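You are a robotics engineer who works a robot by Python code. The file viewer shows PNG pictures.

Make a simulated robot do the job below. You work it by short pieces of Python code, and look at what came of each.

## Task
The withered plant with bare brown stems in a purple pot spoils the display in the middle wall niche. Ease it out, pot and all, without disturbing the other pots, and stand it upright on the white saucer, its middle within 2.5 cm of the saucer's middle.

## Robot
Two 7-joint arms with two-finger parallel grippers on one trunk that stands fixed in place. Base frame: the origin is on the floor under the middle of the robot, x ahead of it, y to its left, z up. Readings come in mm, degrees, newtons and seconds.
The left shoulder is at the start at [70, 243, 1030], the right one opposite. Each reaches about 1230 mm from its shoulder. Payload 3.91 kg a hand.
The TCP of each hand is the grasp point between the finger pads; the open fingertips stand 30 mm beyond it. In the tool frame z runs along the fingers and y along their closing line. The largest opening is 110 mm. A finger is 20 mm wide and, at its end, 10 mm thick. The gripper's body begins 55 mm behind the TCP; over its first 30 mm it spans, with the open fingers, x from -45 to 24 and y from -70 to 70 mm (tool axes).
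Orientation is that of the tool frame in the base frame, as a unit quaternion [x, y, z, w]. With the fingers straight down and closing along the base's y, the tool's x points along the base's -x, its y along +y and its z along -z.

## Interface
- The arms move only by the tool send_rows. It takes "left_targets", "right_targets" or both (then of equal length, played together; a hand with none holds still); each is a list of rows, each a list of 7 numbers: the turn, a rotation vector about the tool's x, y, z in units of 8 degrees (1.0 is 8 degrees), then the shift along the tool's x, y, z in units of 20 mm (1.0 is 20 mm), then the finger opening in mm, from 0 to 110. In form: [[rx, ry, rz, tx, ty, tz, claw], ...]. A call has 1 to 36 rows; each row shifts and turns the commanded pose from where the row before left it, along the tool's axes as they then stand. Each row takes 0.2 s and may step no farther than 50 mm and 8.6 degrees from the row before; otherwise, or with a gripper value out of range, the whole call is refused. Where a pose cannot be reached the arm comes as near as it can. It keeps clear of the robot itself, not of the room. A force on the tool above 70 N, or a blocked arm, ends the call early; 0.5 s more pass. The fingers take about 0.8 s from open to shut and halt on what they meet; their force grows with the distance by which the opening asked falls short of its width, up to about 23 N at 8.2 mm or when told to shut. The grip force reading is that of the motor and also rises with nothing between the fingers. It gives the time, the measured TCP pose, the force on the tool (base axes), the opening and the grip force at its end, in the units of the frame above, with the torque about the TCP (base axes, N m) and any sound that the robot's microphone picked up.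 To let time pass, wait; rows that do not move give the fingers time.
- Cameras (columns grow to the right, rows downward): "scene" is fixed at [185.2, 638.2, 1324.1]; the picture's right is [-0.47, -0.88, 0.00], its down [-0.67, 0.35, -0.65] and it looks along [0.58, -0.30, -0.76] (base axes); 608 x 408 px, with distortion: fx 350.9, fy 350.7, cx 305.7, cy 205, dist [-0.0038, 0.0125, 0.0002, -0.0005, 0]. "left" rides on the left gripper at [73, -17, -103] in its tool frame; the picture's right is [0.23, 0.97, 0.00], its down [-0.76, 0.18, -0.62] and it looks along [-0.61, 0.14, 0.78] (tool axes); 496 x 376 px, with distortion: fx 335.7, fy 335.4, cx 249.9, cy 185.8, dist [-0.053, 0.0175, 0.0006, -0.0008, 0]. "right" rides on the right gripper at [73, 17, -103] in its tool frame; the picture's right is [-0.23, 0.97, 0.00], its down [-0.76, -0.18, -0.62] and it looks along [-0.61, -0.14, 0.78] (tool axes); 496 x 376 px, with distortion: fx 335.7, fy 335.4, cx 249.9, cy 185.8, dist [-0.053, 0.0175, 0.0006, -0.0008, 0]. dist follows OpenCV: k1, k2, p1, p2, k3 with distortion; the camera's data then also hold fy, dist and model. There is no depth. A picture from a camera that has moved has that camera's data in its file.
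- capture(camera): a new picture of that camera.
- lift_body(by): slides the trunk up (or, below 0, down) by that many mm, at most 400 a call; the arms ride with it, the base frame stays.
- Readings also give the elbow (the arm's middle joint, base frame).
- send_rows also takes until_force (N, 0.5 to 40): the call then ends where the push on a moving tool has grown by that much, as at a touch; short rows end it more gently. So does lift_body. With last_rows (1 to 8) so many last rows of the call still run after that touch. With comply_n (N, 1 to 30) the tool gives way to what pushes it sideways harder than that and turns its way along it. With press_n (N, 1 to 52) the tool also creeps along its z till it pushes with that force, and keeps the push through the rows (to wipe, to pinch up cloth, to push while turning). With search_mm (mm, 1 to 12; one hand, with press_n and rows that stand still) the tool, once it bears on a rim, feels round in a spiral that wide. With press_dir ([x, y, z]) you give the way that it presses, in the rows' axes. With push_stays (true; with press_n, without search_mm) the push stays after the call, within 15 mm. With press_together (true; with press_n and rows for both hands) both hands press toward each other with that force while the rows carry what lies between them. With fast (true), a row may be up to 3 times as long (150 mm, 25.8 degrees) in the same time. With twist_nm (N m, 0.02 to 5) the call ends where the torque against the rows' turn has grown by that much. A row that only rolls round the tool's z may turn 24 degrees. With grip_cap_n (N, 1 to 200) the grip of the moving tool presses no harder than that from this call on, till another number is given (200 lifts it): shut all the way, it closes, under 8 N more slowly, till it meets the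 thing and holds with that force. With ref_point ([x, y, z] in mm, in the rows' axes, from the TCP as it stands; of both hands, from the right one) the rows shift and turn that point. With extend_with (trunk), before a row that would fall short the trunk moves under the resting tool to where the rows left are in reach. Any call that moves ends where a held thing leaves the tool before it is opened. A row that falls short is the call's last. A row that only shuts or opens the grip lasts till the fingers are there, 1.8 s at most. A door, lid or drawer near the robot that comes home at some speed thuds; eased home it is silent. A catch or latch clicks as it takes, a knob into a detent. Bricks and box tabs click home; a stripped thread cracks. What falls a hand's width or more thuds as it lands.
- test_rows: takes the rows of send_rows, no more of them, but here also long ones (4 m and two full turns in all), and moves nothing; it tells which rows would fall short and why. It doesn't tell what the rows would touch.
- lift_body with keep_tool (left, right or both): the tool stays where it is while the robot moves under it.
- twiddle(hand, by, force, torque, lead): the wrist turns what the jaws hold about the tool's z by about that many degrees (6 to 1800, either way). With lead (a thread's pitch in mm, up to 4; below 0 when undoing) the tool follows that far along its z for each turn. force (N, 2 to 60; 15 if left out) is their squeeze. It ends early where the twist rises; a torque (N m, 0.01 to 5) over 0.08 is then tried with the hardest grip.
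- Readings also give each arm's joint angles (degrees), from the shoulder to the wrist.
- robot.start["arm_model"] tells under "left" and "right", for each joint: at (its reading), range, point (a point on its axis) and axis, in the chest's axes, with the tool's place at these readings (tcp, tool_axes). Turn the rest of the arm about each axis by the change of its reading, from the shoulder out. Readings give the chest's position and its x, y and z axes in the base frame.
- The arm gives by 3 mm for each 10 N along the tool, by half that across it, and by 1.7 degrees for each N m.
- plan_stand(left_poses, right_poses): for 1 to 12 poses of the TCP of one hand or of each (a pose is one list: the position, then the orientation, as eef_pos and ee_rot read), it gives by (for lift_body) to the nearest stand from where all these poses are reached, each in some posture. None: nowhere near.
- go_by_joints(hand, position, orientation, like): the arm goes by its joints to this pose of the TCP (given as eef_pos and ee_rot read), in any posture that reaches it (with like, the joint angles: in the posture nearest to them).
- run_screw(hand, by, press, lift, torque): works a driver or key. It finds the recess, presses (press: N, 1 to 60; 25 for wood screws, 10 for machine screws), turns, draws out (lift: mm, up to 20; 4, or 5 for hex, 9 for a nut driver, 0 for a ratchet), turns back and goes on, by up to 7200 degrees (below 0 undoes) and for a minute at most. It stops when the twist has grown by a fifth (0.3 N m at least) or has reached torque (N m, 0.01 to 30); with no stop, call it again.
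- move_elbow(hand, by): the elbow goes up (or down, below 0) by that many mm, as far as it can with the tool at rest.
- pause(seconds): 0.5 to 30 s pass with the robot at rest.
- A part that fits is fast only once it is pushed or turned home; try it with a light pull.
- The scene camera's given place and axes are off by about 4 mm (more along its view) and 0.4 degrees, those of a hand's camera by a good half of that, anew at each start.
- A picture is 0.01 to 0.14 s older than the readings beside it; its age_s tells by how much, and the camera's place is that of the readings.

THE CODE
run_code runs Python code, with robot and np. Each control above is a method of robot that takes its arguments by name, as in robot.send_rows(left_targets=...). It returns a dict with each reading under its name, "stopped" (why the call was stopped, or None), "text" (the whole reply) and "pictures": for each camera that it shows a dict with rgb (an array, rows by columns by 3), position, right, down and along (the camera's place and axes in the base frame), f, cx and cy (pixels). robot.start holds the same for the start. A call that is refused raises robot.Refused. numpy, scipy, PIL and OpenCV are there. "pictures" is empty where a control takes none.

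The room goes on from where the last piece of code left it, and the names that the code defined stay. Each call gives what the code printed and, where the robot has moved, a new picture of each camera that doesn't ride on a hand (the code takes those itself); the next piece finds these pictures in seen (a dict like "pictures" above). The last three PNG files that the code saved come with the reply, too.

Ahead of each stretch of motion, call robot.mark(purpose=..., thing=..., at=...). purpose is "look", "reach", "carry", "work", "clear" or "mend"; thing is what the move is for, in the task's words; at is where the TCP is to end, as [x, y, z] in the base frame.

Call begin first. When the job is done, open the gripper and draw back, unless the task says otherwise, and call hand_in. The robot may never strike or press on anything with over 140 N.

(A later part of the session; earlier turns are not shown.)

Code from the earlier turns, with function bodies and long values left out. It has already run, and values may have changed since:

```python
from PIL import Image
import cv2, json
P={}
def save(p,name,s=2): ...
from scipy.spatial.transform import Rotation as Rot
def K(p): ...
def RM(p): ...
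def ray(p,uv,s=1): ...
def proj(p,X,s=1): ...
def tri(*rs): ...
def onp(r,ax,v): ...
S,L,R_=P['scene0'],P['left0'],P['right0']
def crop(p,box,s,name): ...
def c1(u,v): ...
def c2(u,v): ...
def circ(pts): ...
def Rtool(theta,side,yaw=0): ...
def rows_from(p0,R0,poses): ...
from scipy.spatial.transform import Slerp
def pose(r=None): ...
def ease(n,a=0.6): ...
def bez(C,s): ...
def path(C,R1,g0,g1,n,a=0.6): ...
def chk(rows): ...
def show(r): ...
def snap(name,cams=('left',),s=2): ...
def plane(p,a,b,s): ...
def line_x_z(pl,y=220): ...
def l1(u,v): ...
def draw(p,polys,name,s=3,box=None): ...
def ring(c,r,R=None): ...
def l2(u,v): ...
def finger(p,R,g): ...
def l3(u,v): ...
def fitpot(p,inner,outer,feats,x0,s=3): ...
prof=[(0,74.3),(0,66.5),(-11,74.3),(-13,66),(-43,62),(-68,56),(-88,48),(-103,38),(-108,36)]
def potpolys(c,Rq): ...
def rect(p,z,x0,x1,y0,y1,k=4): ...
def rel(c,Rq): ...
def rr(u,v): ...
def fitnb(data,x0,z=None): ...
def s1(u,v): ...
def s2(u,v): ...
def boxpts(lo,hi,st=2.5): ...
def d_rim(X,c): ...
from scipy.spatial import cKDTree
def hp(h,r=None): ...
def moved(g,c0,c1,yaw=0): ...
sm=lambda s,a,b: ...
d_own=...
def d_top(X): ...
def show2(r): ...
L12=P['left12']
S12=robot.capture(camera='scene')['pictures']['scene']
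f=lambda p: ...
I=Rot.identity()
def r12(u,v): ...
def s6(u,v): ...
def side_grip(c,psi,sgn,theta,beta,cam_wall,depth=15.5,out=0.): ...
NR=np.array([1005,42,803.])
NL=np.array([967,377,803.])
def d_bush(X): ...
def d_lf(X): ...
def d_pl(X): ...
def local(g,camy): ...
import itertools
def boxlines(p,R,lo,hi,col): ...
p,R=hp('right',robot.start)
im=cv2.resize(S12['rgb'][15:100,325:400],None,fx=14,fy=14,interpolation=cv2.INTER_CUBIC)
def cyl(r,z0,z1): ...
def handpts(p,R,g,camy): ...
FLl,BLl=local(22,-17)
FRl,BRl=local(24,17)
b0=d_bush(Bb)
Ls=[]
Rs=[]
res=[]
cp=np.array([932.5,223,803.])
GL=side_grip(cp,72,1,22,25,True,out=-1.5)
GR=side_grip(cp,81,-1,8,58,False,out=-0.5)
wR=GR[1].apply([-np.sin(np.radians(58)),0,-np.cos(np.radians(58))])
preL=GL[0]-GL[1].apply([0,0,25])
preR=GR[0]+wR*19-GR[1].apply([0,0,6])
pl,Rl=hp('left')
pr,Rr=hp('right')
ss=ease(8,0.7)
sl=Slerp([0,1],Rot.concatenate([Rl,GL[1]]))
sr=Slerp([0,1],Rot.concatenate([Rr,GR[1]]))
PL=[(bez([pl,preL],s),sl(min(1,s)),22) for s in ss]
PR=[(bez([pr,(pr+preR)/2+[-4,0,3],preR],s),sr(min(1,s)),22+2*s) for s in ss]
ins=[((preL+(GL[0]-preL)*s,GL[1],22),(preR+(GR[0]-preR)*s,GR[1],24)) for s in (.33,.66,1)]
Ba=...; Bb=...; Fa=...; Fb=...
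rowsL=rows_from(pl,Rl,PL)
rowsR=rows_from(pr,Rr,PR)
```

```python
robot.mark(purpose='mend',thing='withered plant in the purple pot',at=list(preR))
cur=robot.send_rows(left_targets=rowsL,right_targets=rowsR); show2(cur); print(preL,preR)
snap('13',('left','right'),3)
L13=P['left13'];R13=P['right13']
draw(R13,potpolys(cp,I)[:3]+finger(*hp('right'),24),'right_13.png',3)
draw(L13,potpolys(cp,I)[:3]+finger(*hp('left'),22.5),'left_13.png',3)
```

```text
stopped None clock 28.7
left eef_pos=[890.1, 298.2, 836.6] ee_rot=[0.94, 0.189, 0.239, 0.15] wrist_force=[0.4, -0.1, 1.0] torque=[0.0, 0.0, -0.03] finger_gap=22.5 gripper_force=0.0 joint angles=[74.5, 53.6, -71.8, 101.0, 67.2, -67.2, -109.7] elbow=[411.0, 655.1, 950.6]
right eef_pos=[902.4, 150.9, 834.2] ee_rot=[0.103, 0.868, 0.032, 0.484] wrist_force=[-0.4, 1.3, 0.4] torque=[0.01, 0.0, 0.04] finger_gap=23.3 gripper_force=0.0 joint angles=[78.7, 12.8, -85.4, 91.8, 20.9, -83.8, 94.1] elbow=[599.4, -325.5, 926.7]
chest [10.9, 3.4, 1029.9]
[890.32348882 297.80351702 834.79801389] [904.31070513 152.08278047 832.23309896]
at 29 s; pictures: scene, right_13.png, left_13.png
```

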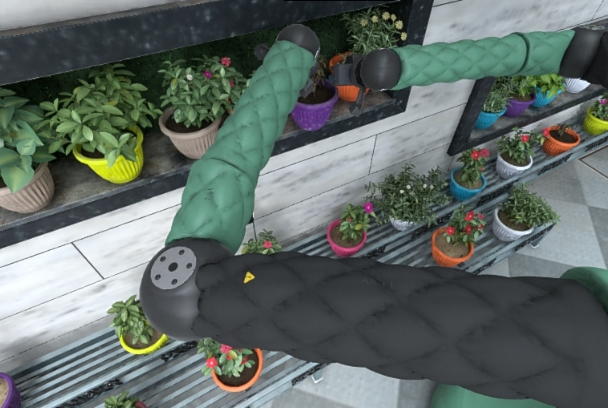

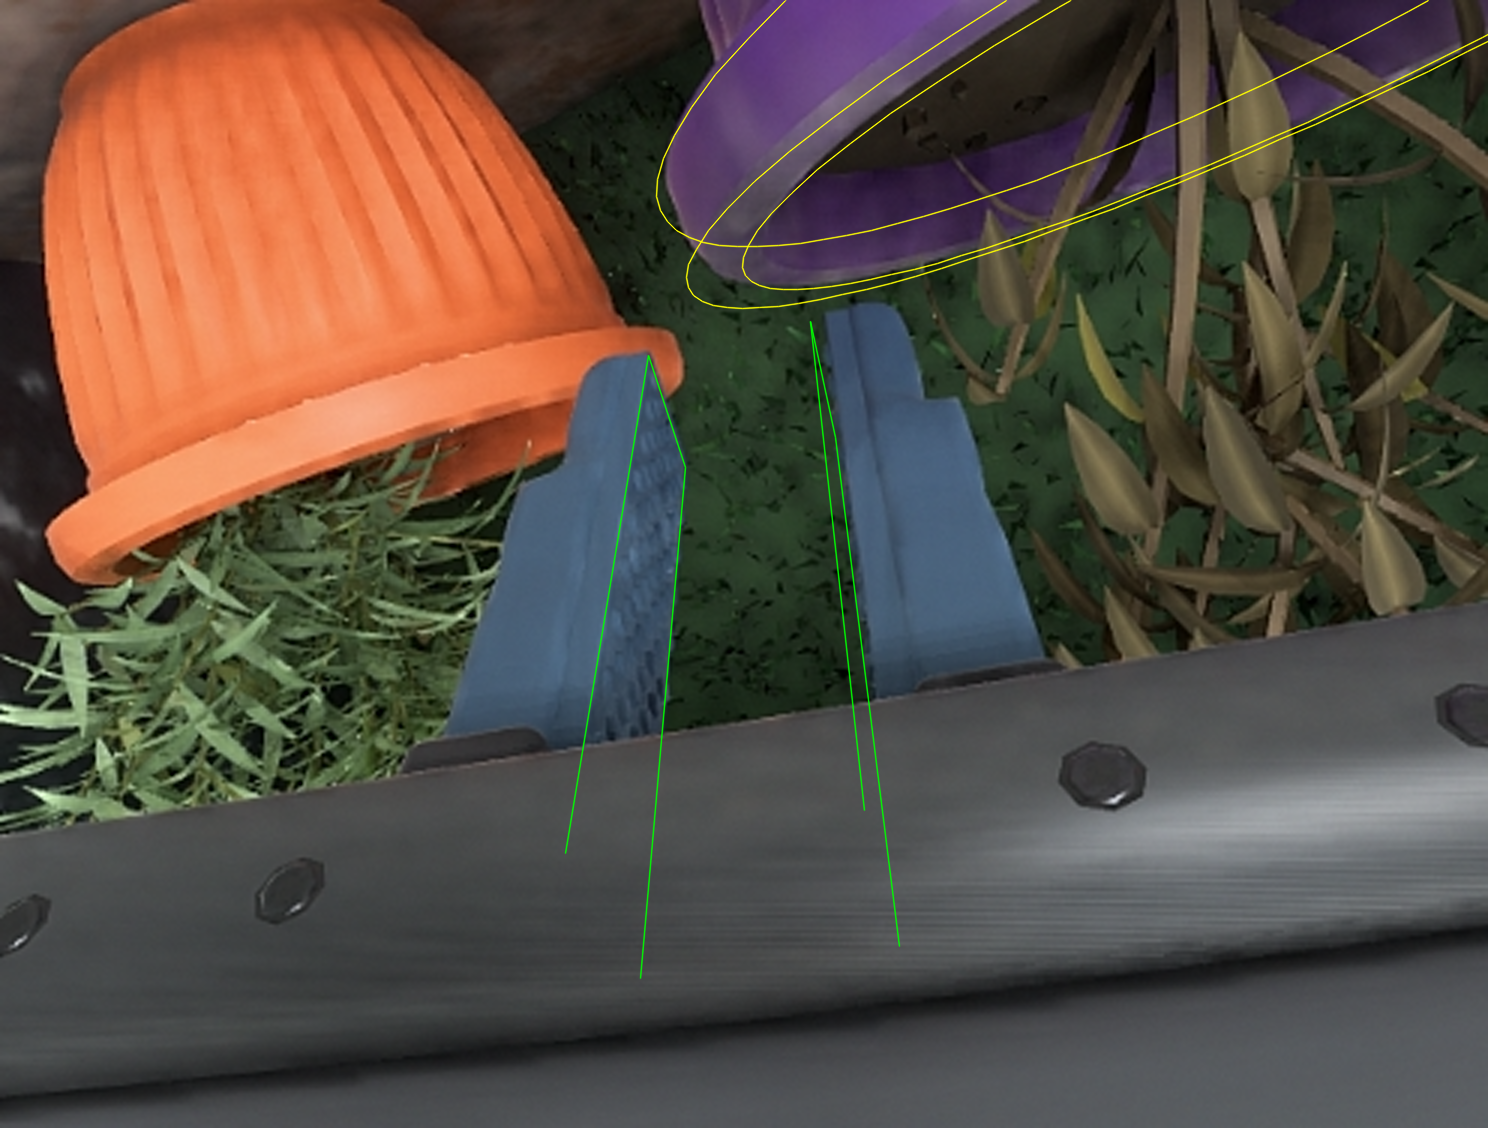

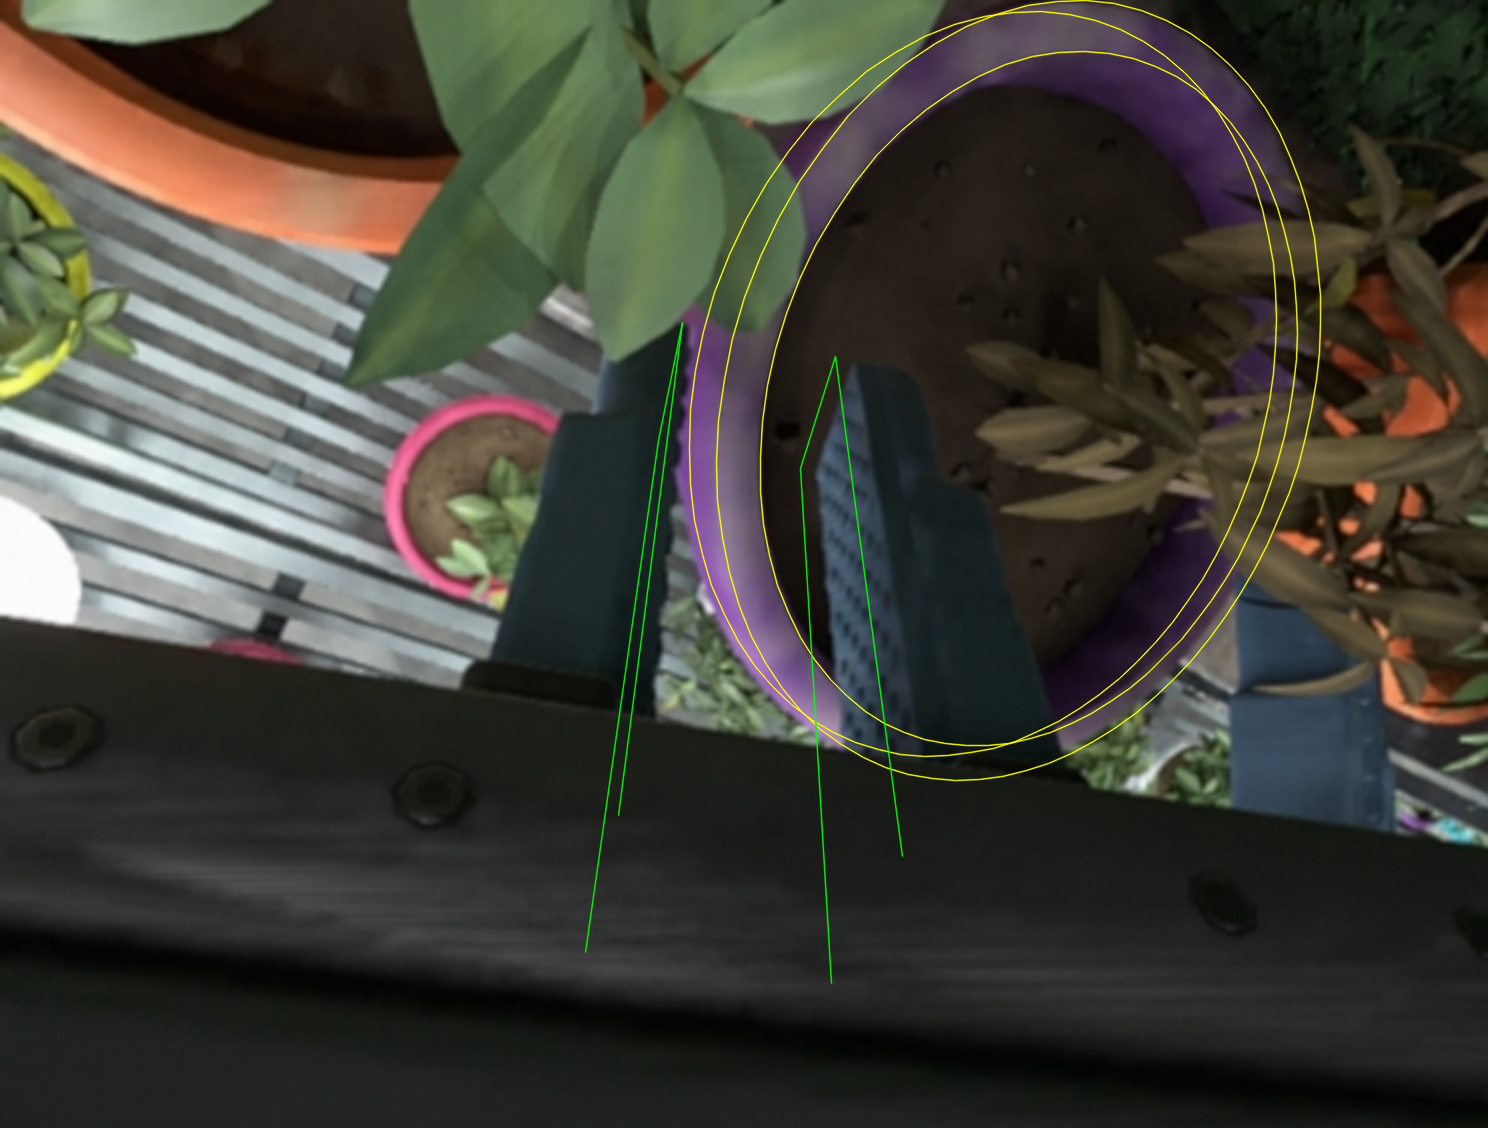

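```python
GL=side_grip(cp,72,1,22,25,True,out=0.3);GR=side_grip(cp,81,-1,8,58,False,out=-0.3)
pl,Rl=hp('left');pr,Rr=hp('right')
ss=ease(7,0.4)
PL=[(bez([pl,GL[0]+(preL-GL[0])*0.55+[-0.5,1,0],GL[0]],s),Rl,22) for s in ss]
PR=[(bez([pr,GR[0]+[0,0,-0.5]],s),Rr,24) for s in ss]
rowsL=rows_from(pl,Rl,PL);rowsR=rows_from(pr,Rr,PR)
robot.mark(purpose='reach',thing='withered plant in the purple pot',at=list(GL[0]))
cur=robot.send_rows(left_targets=rowsL,right_targets=rowsR,until_force=2); show2(cur); print(GL[0],GR[0])
snap('14',('left','right'),3)
L14=P['left14'];R14=P['right14']
draw(R14,potpolys(cp,I)[:3],'right_14.png',3)
draw(L14,potpolys(cp,I)[:3],'left_14.png',3)
```

```text
stopped None clock 30.5
left eef_pos=[903.0, 292.8, 811.6] ee_rot=[0.941, 0.19, 0.238, 0.15] wrist_force=[0.4, 0.1, 0.1] torque=[0.0, 0.01, -0.01] finger_gap=22.5 gripper_force=0.1 joint angles=[73.7, 52.4, -73.1, 99.0, 66.2, -65.2, -110.0] elbow=[415.4, 649.7, 943.6]
right eef_pos=[910.9, 153.3, 810.1] ee_rot=[0.103, 0.868, 0.032, 0.484] wrist_force=[0.4, 0.1, 0.4] torque=[0.03, -0.01, 0.03] finger_gap=23.3 gripper_force=0.1 joint angles=[77.7, 12.2, -86.6, 89.9, 19.7, -82.0, 95.0] elbow=[593.7, -320.5, 922.1]
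chest [11.6, 2.3, 1030.2]
[902.47895737 294.58336715 813.11587333] [909.78824667 154.13996995 810.24159828]
at 31 s; pictures: scene, right_14.png, left_14.png
```

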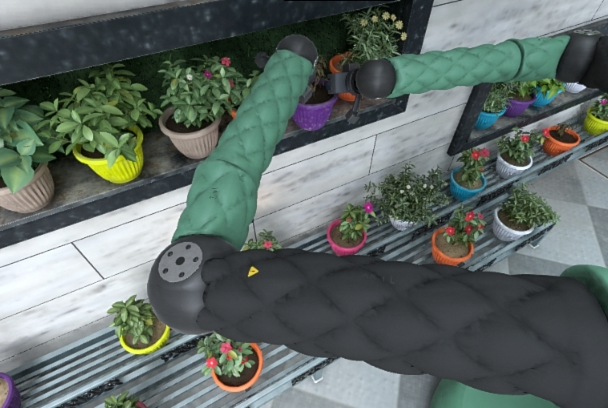

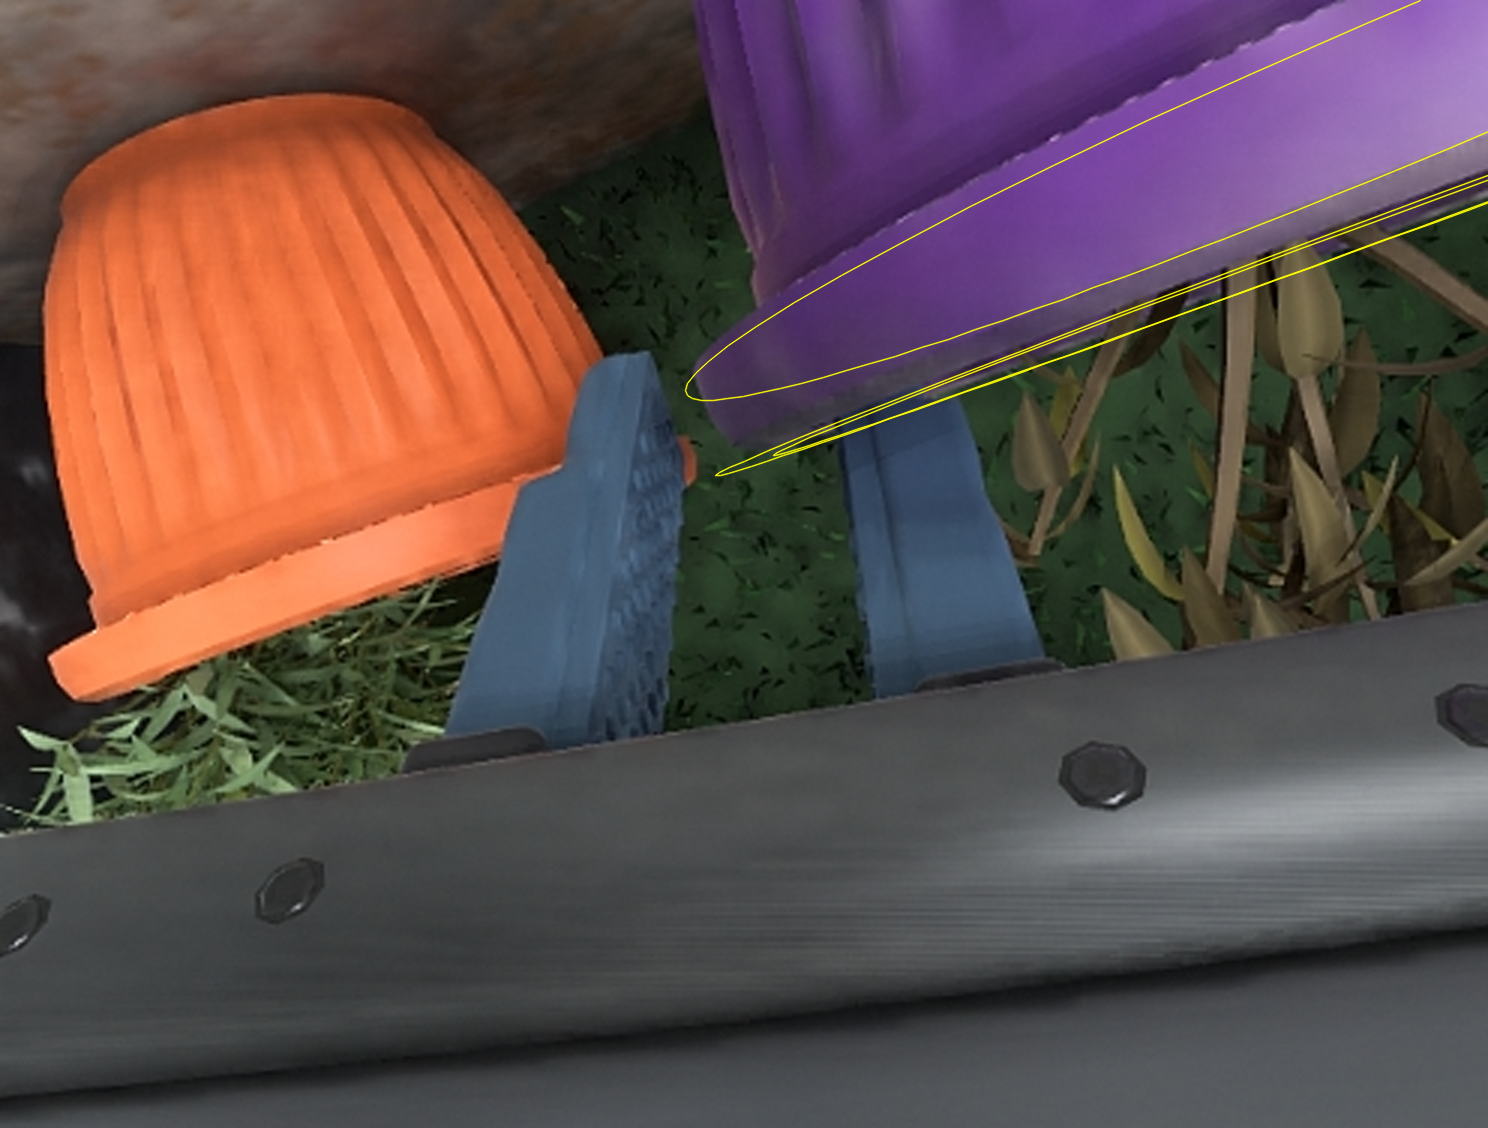

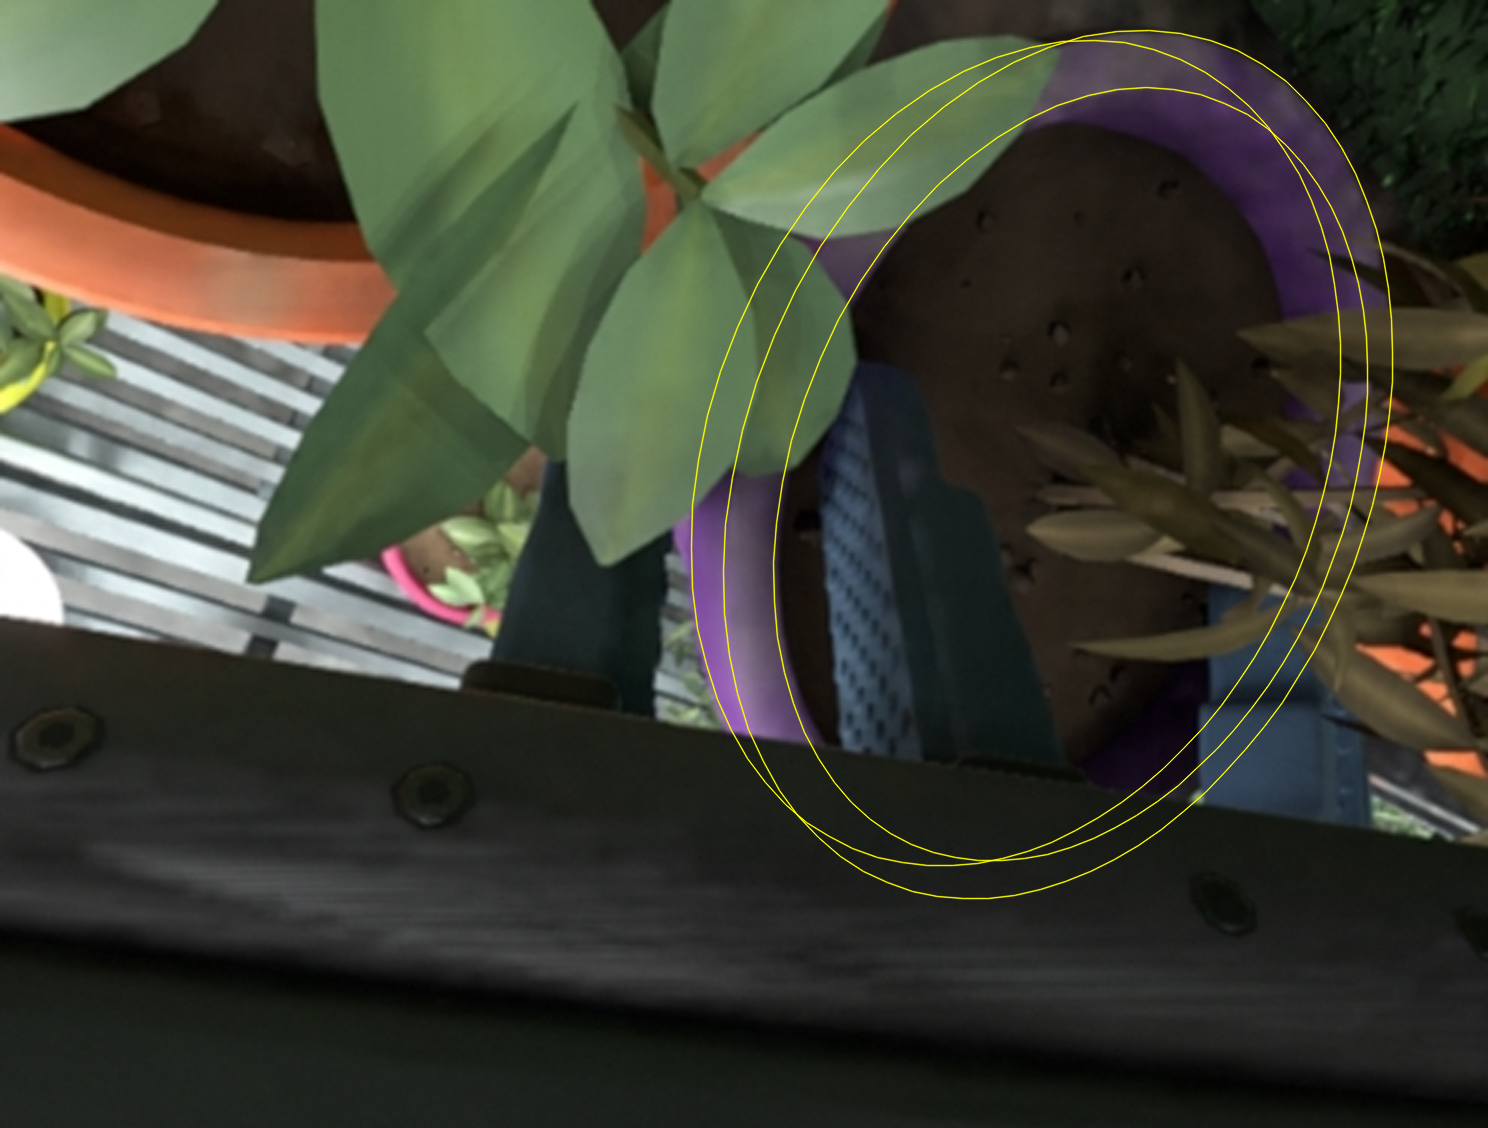

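```python
pl,Rl=hp('left');pr,Rr=hp('right')
rowsL=rows_from(pl,Rl,[(pl+[-0.5,1.5,0.3],Rl,17)])+[[0,0,0,0,0,0,0]]*3
rowsR=rows_from(pr,Rr,[(pr+[0,0,-1.5],Rr,17)])+[[0,0,0,0,0,0,0]]*3
robot.mark(purpose='reach',thing='withered plant in the purple pot',at=list(pl))
cur=robot.send_rows(left_targets=rowsL,right_targets=rowsR); show2(cur)
snap('15',('left','right'),2)
ok=all(8<cur[h+'_finger_gap']<19 and np.linalg.norm(cur[h+'_wrist_force'])<14 for h in ('left','right'))
if ok:
    G0={h:hp(h) for h in ('left','right')}
    def both(ds,g=0,tail=0):
        return {h+'_targets':rows_from(*hp(h),[(hp(h)[0]+d,hp(h)[1],g) for d in ds])+[[0,0,0,0,0,0,g]]*tail for h in ('left','right')}
    robot.mark(purpose='carry',thing='withered plant in the purple pot',at=list(hp('left')[0]+[-3,0,14]))
    cur=robot.send_rows(**both([np.array([-3*s*s,0,14*s]) for s in ease(5,0.9)],tail=2)); show2(cur)
    snap('16',('left','right'),2)
```

```text
stopped None clock 31.8
left eef_pos=[901.7, 293.1, 812.4] ee_rot=[0.941, 0.19, 0.238, 0.151] wrist_force=[3.5, -5.0, 0.1] torque=[-0.04, 0.05, -0.05] finger_gap=13.8 gripper_force=22.9 joint angles=[73.7, 52.4, -73.0, 98.8, 66.6, -65.2, -110.4] elbow=[415.4, 649.7, 943.6]
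right eef_pos=[910.3, 155.4, 810.2] ee_rot=[0.096, 0.868, 0.034, 0.486] wrist_force=[-0.7, 5.9, 3.9] torque=[-0.11, -0.15, 0.4] finger_gap=13.0 gripper_force=23.4 joint angles=[77.7, 12.2, -86.7, 90.0, 19.6, -81.5, 94.5] elbow=[595.6, -320.2, 920.2]
chest [11.2, 2.3, 1030.2]
stopped None clock 33.5
left eef_pos=[899.9, 294.2, 824.3] ee_rot=[0.942, 0.187, 0.236, 0.148] wrist_force=[1.7, -6.4, -5.4] torque=[0.17, 0.1, -0.12] finger_gap=13.9 gripper_force=22.8 joint angles=[74.4, 52.7, -72.7, 99.5, 67.0, -66.5, -110.3] elbow=[417.9, 650.4, 946.2]
right eef_pos=[907.6, 155.4, 818.8] ee_rot=[0.097, 0.87, 0.035, 0.482] wrist_force=[-2.4, 6.8, -3.2] torque=[-0.05, 0.13, 0.34] finger_gap=13.0 gripper_force=23.4 joint angles=[78.1, 12.3, -85.9, 90.8, 20.5, -82.5, 94.1] elbow=[597.9, -321.3, 923.9]
chest [12.6, 4.0, 1031.4]
at 34 s; pictures: scene, right_15.png, left_16.png, right_16.png
```

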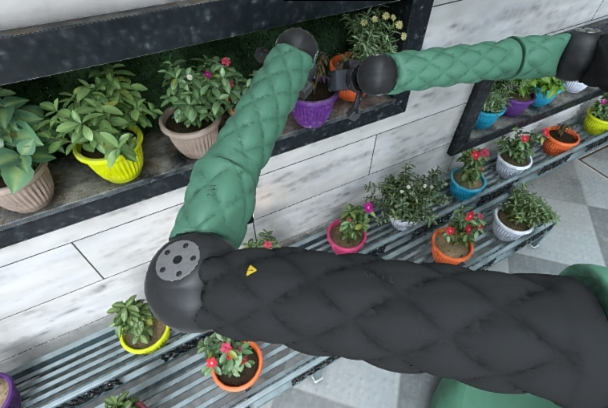

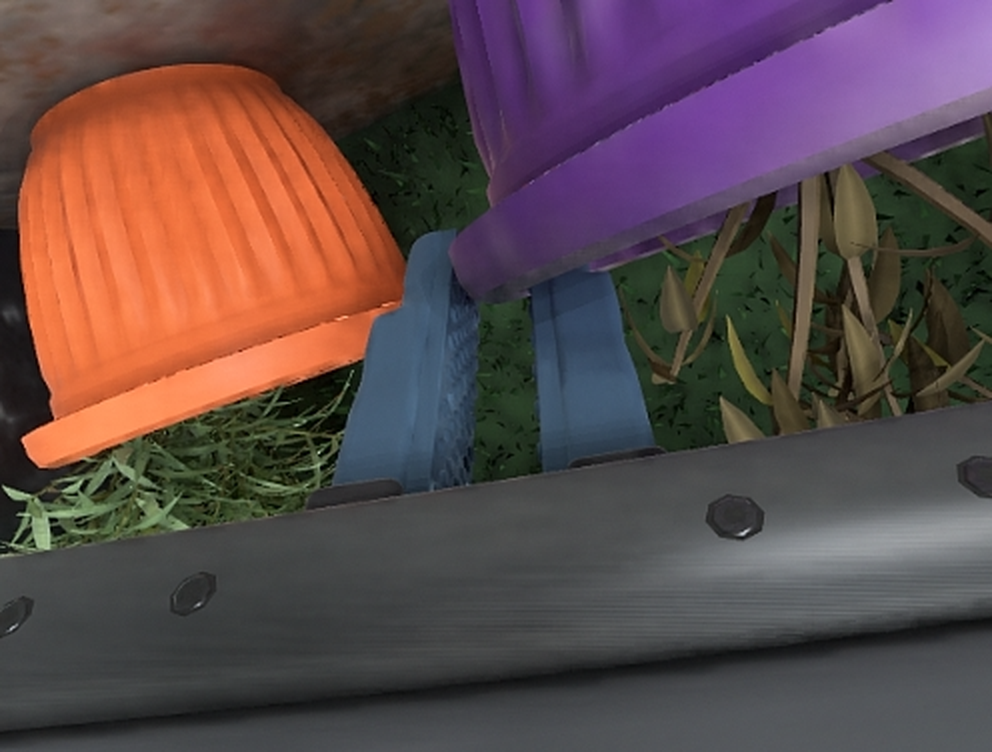

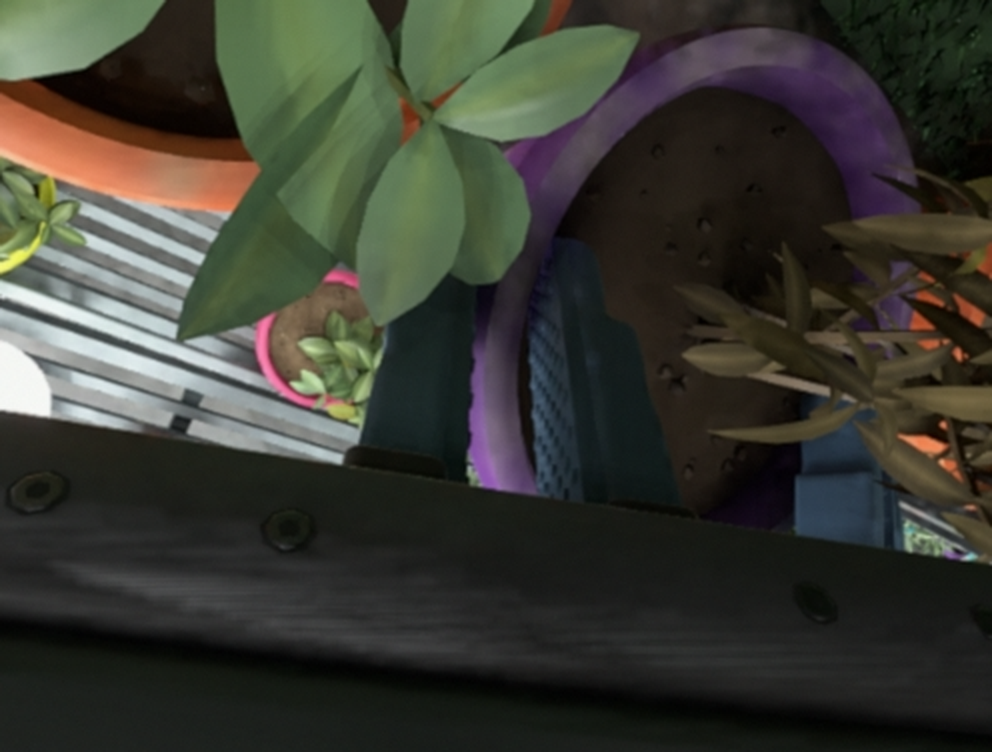

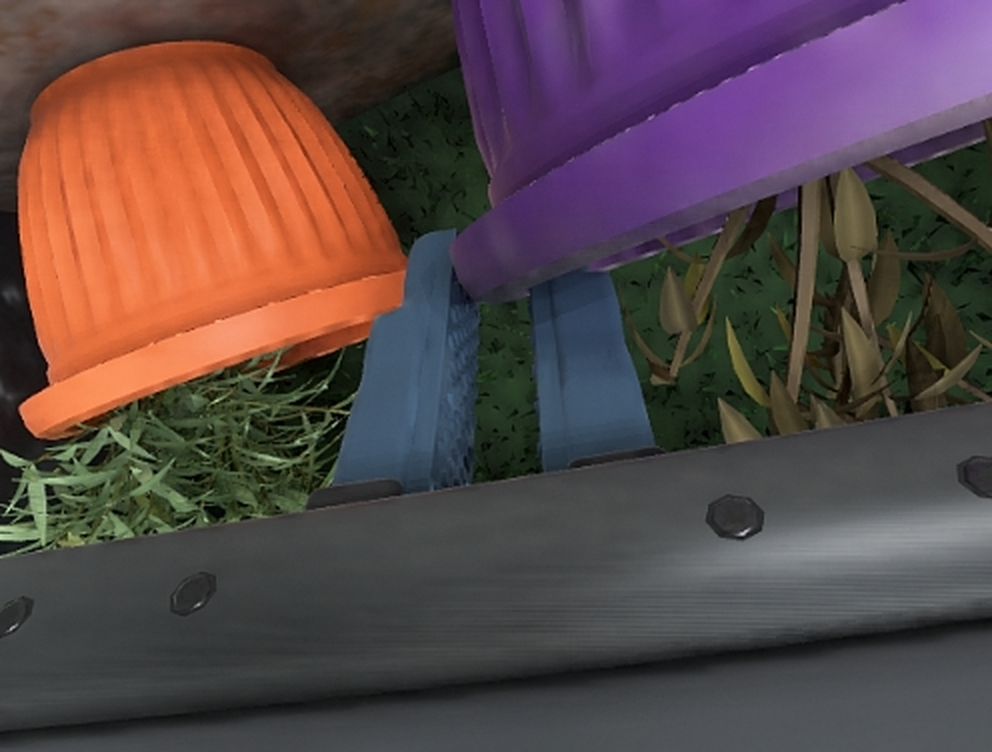

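```python
def s3(u,v): return ray(S,(u,v),3)
pink=[(872,520),(890,440),(915,410),(1195,430),(1230,490),(1235,550),(1205,620),(1140,668),(1060,682),(980,665),(905,600)]
oran=[(735,1013),(770,1035),(790,1080),(783,1125),(750,1160),(705,1174),(660,1160),(636,1120)]
yel=[(95,370),(115,440),(175,490),(260,510),(350,485),(420,420),(445,345),(425,280)]
for z in (240,255,270): print(z,'pink',circ([onp(c2(*q),2,z) for q in pink]),'orange',circ([onp(s3(*q),2,z) for q in oran]))
for z in (320,340,360,380): print(z,'yellow',circ([onp(c2(*q),2,z) for q in yel]), circ([onp(ray(L12,q,3),2,z) for q in [(55,150),(105,185),(145,245),(155,300),(130,350),(75,390)]])[0])
Sx=P['scene6']
def topview(p,z,x0=400,x1=900,y0=50,y1=800,k=1.2):
    im=rect(p,z,x0,x1,y0,y1,k).copy()
    for x in range(x0,x1+1,50): cv2.line(im,(0,int((x1-x)*k)),(im.shape[1],int((x1-x)*k)),(255,255,0),1); cv2.putText(im,str(x),(2,int((x1-x)*k)-2),0,0.45,(255,0,0),1)
    for y in range(y0,y1+1,50): cv2.line(im,(int((y1-y)*k),0),(int((y1-y)*k),im.shape[0]),(255,255,0),1); cv2.putText(im,str(y),(int((y1-y)*k)+2,12),0,0.45,(255,0,0),1)
    return im
Image.fromarray(np.hstack([topview(S,255),topview(S,330)])).save('c1.png')
Image.fromarray(np.hstack([topview(L12,177),topview(S,177)])).save('c2.png')
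```

```text
240 pink (array([578.4, 220.2,  74.8]), np.float64(2.1)) orange (array([563.2, 665.3,  75.3]), np.float64(2.2))
255 pink (array([573. , 225.9,  73.8]), np.float64(2.0)) orange (array([558. , 664.9,  74.3]), np.float64(2.2))
270 pink (array([567.5, 231.7,  72.7]), np.float64(2.0)) orange (array([552.7, 664.5,  73.2]), np.float64(2.2))
320 yellow (array([757.4, 491.7,  70.1]), np.float64(0.9)) [807.4 463.1  65.4]
340 yellow (array([746. , 494.6,  68.7]), np.float64(0.8)) [810.1 459.8  63.3]
360 yellow (array([734.6, 497.5,  67.3]), np.float64(0.8)) [812.9 456.5  61.2]
380 yellow (array([723.2, 500.4,  65.9]), np.float64(0.8)) [815.6 453.3  59.1]
at 34 s; pictures: c1.png, c2.png
```

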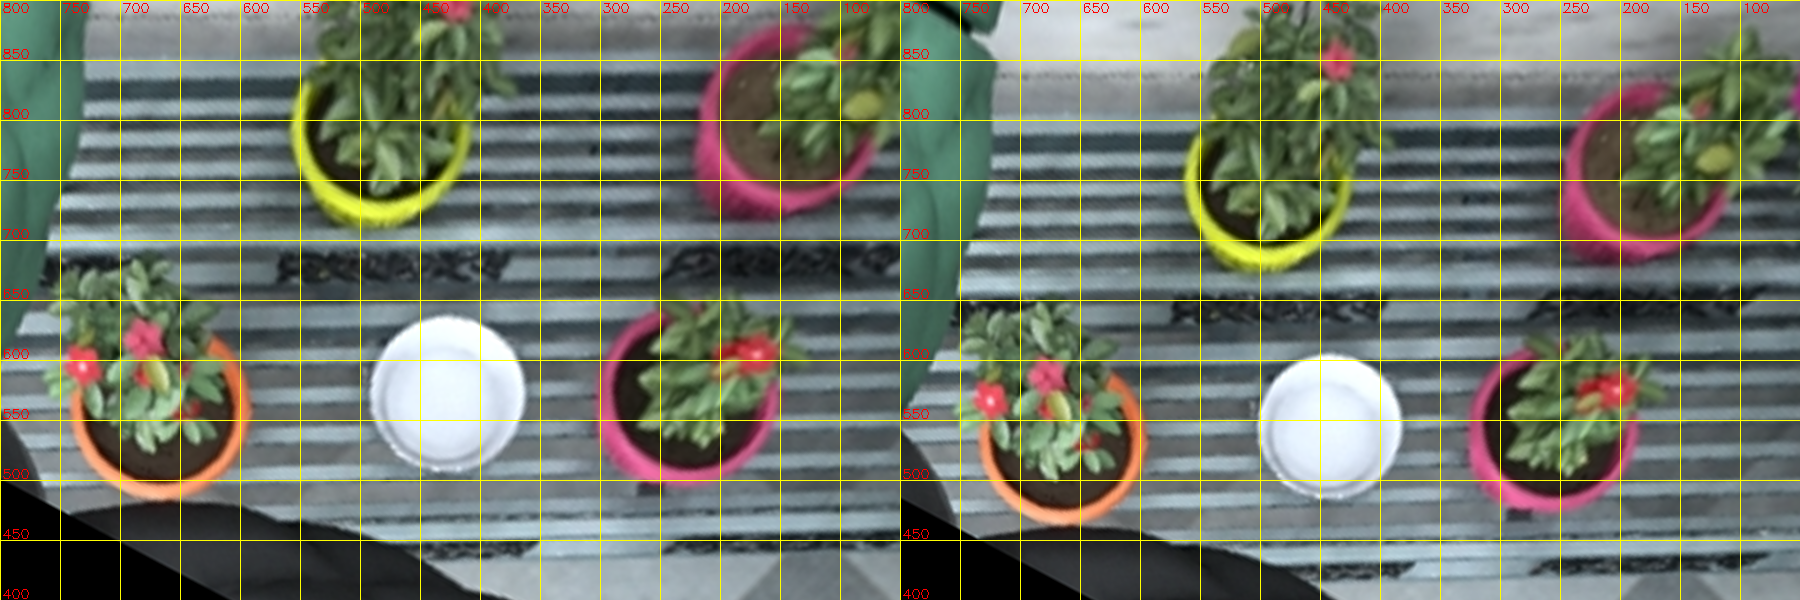

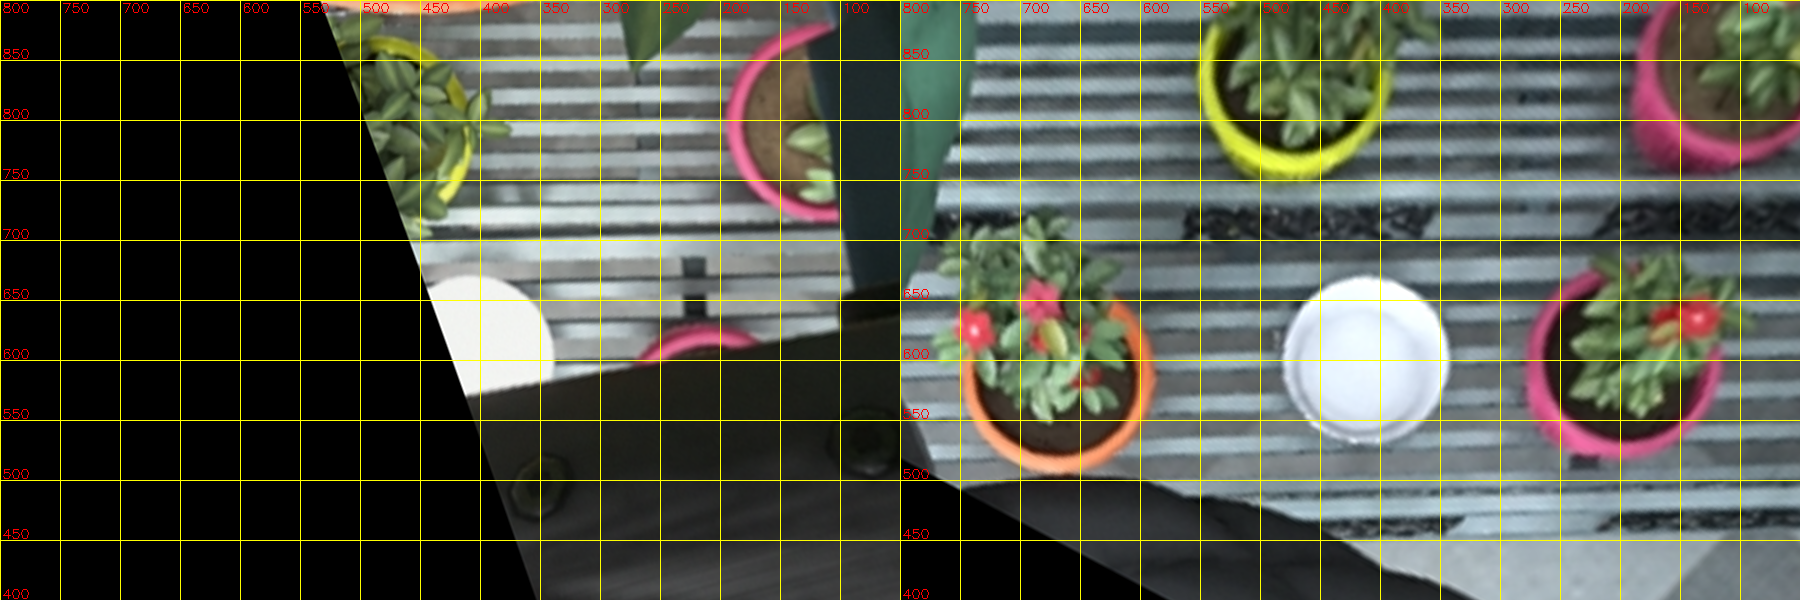

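```python
Q={'left':Rot.from_quat([0.941,0.19,0.238,0.15]),'right':Rot.from_quat([0.103,0.868,0.032,0.484])}   # unloaded (commanded) attitudes
cnow=np.array([930.,223.3,812.5])
OFF={h:hp(h)[0]-cnow for h in Q}
def at(c,yaw,h,pull=0.):
    Ry=Rot.from_euler('z',yaw,degrees=True); o=OFF[h]+np.array([0,-pull if h=='left' else pull,0])
    return np.array(c,float)+Ry.apply(o),Ry*Q[h]
def d_cyl(X,c,r,z0,z1): return np.hypot(np.maximum(np.linalg.norm(X[:,:2]-np.array(c),axis=1)-r,0),np.maximum(np.maximum(X[:,2]-z1,z0-X[:,2]),0)).min()
OBS={'pink':((565,230),80,150,390),'orange':((562,670),88,150,410),'yellow':((772,482),90,200,500),'pinkU':((765,165),90,200,470)}
def clear(c,yaw,g=14):
    X=[np.vstack([ring(np.array(c)+[0,0,z],r) for z,r in prof]+[ring(np.array(c)+[0,0,90],50)])]
    for h,cy in (('left',-17),('right',17)):
        p,R=at(c,yaw,h); X.append(p+R.apply(np.vstack([FLl,BLl] if h=='left' else [FRl,BRl]))); X.append(p+R.apply(np.vstack([cyl(55,-230,-160)])))
    X=np.vstack(X); return {k:round(d_cyl(X,*v)) for k,v in OBS.items()},X
for yaw in (0,-15,-25,-35,-45):
    d,X=clear([600,410,259],yaw); print(yaw,d,[ (at([600,410,259],yaw,h)[0]+at([600,410,259],yaw,h)[1].apply([0,0,-190])).round() for h in Q])
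CP=[cnow,[800,223,828],[640,270,800],[590,405,640],[600,410,380]]
YAW=-30
def carry(ss): return [(bez(CP,s),YAW*sm(s,0.2,0.9)) for s in ss]
for c,y in carry(np.linspace(0,1,13)):
    d,X=clear(c,y); print(c.round(),round(y),d,'sill',np.hypot(np.maximum(915-X[:,0],0),np.maximum(X[:,2]-701,0)).min().round())
seq=carry(np.linspace(0,1,21)[1:])+[(np.array([600,410,z]),YAW) for z in (320,250)]
print(robot.test_rows(**{h+'_targets':rows_from(*at(cnow,0,h),[(*at(c,y,h),0) for c,y in seq]) for h in Q})['text'])
```

```text
0 {'pink': 0, 'orange': 8, 'yellow': 22, 'pinkU': 131} [array([474., 517., 431.]), array([417., 350., 366.])]
-15 {'pink': 5, 'orange': 0, 'yellow': 22, 'pinkU': 131} [array([506., 546., 431.]), array([407., 400., 366.])]
-25 {'pink': 14, 'orange': 0, 'yellow': 22, 'pinkU': 131} [array([531., 561., 431.]), array([409., 434., 366.])]
-35 {'pink': 23, 'orange': 0, 'yellow': 18, 'pinkU': 131} [array([558., 570., 431.]), array([416., 466., 366.])]
-45 {'pink': 29, 'orange': 0, 'yellow': 0, 'pinkU': 131} [array([587., 575., 431.]), array([428., 498., 366.])]
[930. 223. 812.] 0 {'pink': 401, 'orange': 537, 'yellow': 271, 'pinkU': 240} sill 4.0
[886. 225. 816.] 0 {'pink': 378, 'orange': 520, 'yellow': 259, 'pinkU': 238} sill 7.0
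[841. 232. 814.] 0 {'pink': 354, 'orange': 494, 'yellow': 246, 'pinkU': 236} sill 36.0
[797. 242. 807.] 0 {'pink': 330, 'orange': 464, 'yellow': 230, 'pinkU': 229} sill 72.0
[755. 257. 793.] -3 {'pink': 304, 'orange': 431, 'yellow': 210, 'pinkU': 215} sill 107.0
[717. 276. 771.] -7 {'pink': 276, 'orange': 392, 'yellow': 185, 'pinkU': 193} sill 137.0
[683. 298. 742.] -12 {'pink': 244, 'orange': 349, 'yellow': 155, 'pinkU': 166} sill 160.0
[655. 322. 704.] -17 {'pink': 206, 'orange': 301, 'yellow': 120, 'pinkU': 142} sill 186.0
[632. 346. 657.] -22 {'pink': 160, 'orange': 250, 'yellow': 85, 'pinkU': 126} sill 209.0
[615. 369. 601.] -26 {'pink': 108, 'orange': 199, 'yellow': 57, 'pinkU': 123} sill 226.0
[604. 389. 536.] -29 {'pink': 61, 'orange': 150, 'yellow': 37, 'pinkU': 124} sill 237.0
[599. 403. 462.] -30 {'pink': 41, 'orange': 76, 'yellow': 25, 'pinkU': 126} sill 241.0
[600. 410. 380.] -30 {'pink': 18, 'orange': 12, 'yellow': 22, 'pinkU': 131} sill 241.0
left hand would fall short: row 21, 22 (row 21: joint 7 at its end (1 is at the shoulder); short by 61.0 mm and 1.0 degrees; another posture of the arm reaches the last pose; with extend_with the robot looks for a place from which the rows are in reach)
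right hand would fall short: row 20, 21, 22 (row 20: the arm would meet the robot's body; short by 49.0 mm and 0.0 degrees; the last pose is in reach with the trunk moved by -200.0 mm; with extend_with the robot looks for a place from which the rows are in reach)
at 34 s; pictures: scene
```

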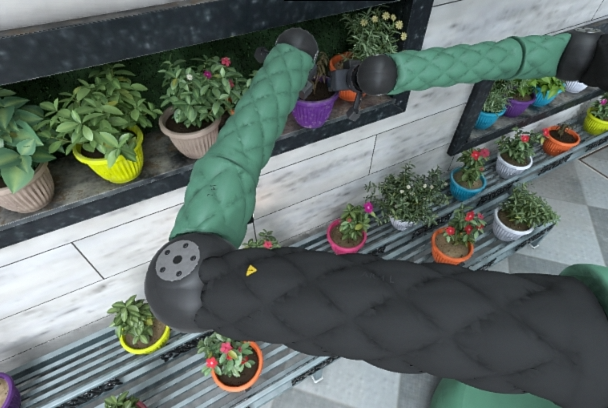

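```python
OBS={'pinkPot':((573,226),76,150,258),'pinkFol':((562,230),66,250,380),'orPot':((558,665),76,150,258),'orFol':((575,682),78,250,400),'yellow':((772,482),88,200,500)}
for yaw in (0,-8,-14,-18,-22,-26):
    d,X=clear([600,410,259],yaw)
    near=lambda k:X[np.argmin(np.hypot(np.maximum(np.linalg.norm(X[:,:2]-np.array(OBS[k][0]),axis=1)-OBS[k][1],0),np.maximum(X[:,2]-OBS[k][3],0)))].round()
    print(yaw,d,near('pinkFol'),near('orFol'))
for YAW in (-14,-18,-22):
    seq=carry(np.linspace(0,1,21)[1:])+[(np.array([600,410,z]),YAW) for z in (320,250)]
    print(YAW,robot.test_rows(**{h+'_targets':rows_from(*at(cnow,0,h),[(*at(c,y,h),0) for c,y in seq]) for h in Q})['text'])
    print(robot.plan_stand(**{h+'_poses':[[*at(c,YAW,h)[0],*at(c,YAW,h)[1].as_quat()] for c in ([600,410,250],[600,410,400])] for h in Q})['text'])
```

```text
0 {'pinkPot': 13, 'pinkFol': 0, 'orPot': 60, 'orFol': 30, 'yellow': 24} [526. 279. 335.] [571. 574. 402.]
-8 {'pinkPot': 17, 'pinkFol': 1, 'orPot': 54, 'orFol': 29, 'yellow': 24} [528. 287. 323.] [594. 576. 402.]
-14 {'pinkPot': 17, 'pinkFol': 15, 'orPot': 48, 'orFol': 25, 'yellow': 24} [515. 296. 323.] [532. 589. 405.]
-18 {'pinkPot': 19, 'pinkFol': 24, 'orPot': 44, 'orFol': 16, 'yellow': 24} [507. 302. 323.] [544. 594. 405.]
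-22 {'pinkPot': 21, 'pinkFol': 27, 'orPot': 39, 'orFol': 8, 'yellow': 24} [569. 322. 255.] [550. 599. 401.]
-26 {'pinkPot': 23, 'pinkFol': 29, 'orPot': 35, 'orFol': 2, 'yellow': 24} [563. 325. 255.] [554. 606. 402.]
-14 right hand would fall short: row 22 (row 22: the arm would meet the robot's body; short by 63.0 mm and 0.0 degrees; the last pose is in reach with the trunk moved by -100.0 mm; with extend_with the robot looks for a place from which the rows are in reach)
by: -300.0
-18 right hand would fall short: row 21, 22 (row 21: the arm would meet the robot's body; short by 25.0 mm and 0.0 degrees; the last pose is in reach with the trunk moved by -100.0 mm; with extend_with the robot looks for a place from which the rows are in reach)
by: -300.0
-22 right hand would fall short: row 21, 22 (row 21: the arm would meet the robot's body; short by 54.0 mm and 0.0 degrees; the last pose is in reach with the trunk moved by -150.0 mm; with extend_with the robot looks for a place from which the rows are in reach)
by: -300.0
at 34 s; pictures: scene
```

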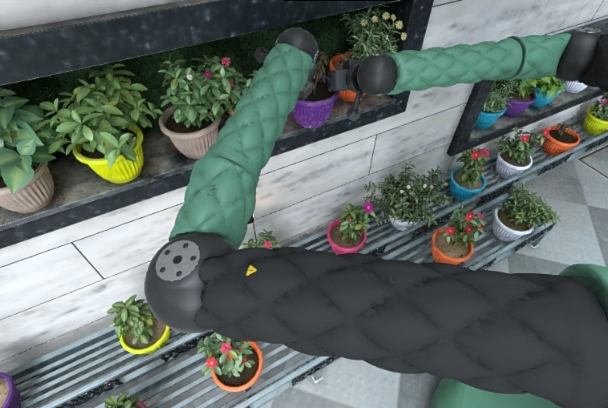

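```python
YAW=-17
CP=[cnow,[800,222,832],[660,290,825],[600,410,770],[600,410,690]]
ss=ease(28,0.8); seq=carry(ss)
for c,y in seq[:12:2]:
    d,X=clear(c,y); print(c.round(),'sill',np.hypot(np.maximum(915-X[:,0],0),np.maximum(X[:,2]-701,0)).min().round(),'top',d_top(X).round())
rows={h+'_targets':rows_from(*at(cnow,0,h),[(*at(c,y,h,0.8*min(1,(i+1)/4)),0) for i,(c,y) in enumerate(seq)]) for h in Q}
for h in Q: chk(rows[h+'_targets'])
ext={h+'_targets':rows[h+'_targets']+rows_from(*at(seq[-1][0],YAW,h),[(*at([600,410,z],YAW,h),0) for z in (620,545)]) for h in Q}
t=robot.test_rows(**ext)['text'];print(t)
if t.strip()=='every row is in reach':
    robot.mark(purpose='carry',thing='withered plant in the purple pot',at=list(at(seq[-1][0],YAW,'left')[0]))
    cur=robot.send_rows(**rows); show2(cur); print([at(seq[-1][0],YAW,h)[0].round(1) for h in Q])
    snap('17',('left','right','scene'),2)
```

```text
[925. 223. 813.] sill 4.0 top 33.0
[905. 224. 816.] sill 7.0 top 41.0
[876. 227. 819.] sill 10.0 top 64.0
[839. 235. 821.] sill 42.0 top 90.0
[797. 248. 821.] sill 77.0 top 110.0
[754. 268. 817.] sill 116.0 top 144.0
max step 23.4 max turn 1.81
max step 26.4 max turn 1.81
every row is in reach
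stopped None clock 39.4
left eef_pos=[590.7, 484.6, 702.0] ee_rot=[0.958, 0.053, 0.212, 0.184] wrist_force=[1.4, -6.0, -4.3] torque=[-0.02, 0.15, -0.03] finger_gap=14.2 gripper_force=22.6 joint angles=[57.6, 91.3, -77.9, 124.6, 80.3, -40.3, -139.8] elbow=[93.2, 784.1, 1024.7]
right eef_pos=[557.5, 350.5, 696.7] ee_rot=[0.222, 0.847, -0.038, 0.481] wrist_force=[-0.4, 4.8, -4.7] torque=[-0.05, 0.1, 0.36] finger_gap=13.0 gripper_force=23.1 joint angles=[83.5, -17.5, -110.3, 95.6, 40.0, -114.0, 142.5] elbow=[570.5, -46.8, 960.4]
chest [7.7, 6.7, 1029.2]
[array([591.9, 486.6, 701.8]), array([558.7, 351.6, 696.3])]
at 39 s; pictures: scene, left_17.png, right_17.png, scene_17.png
```

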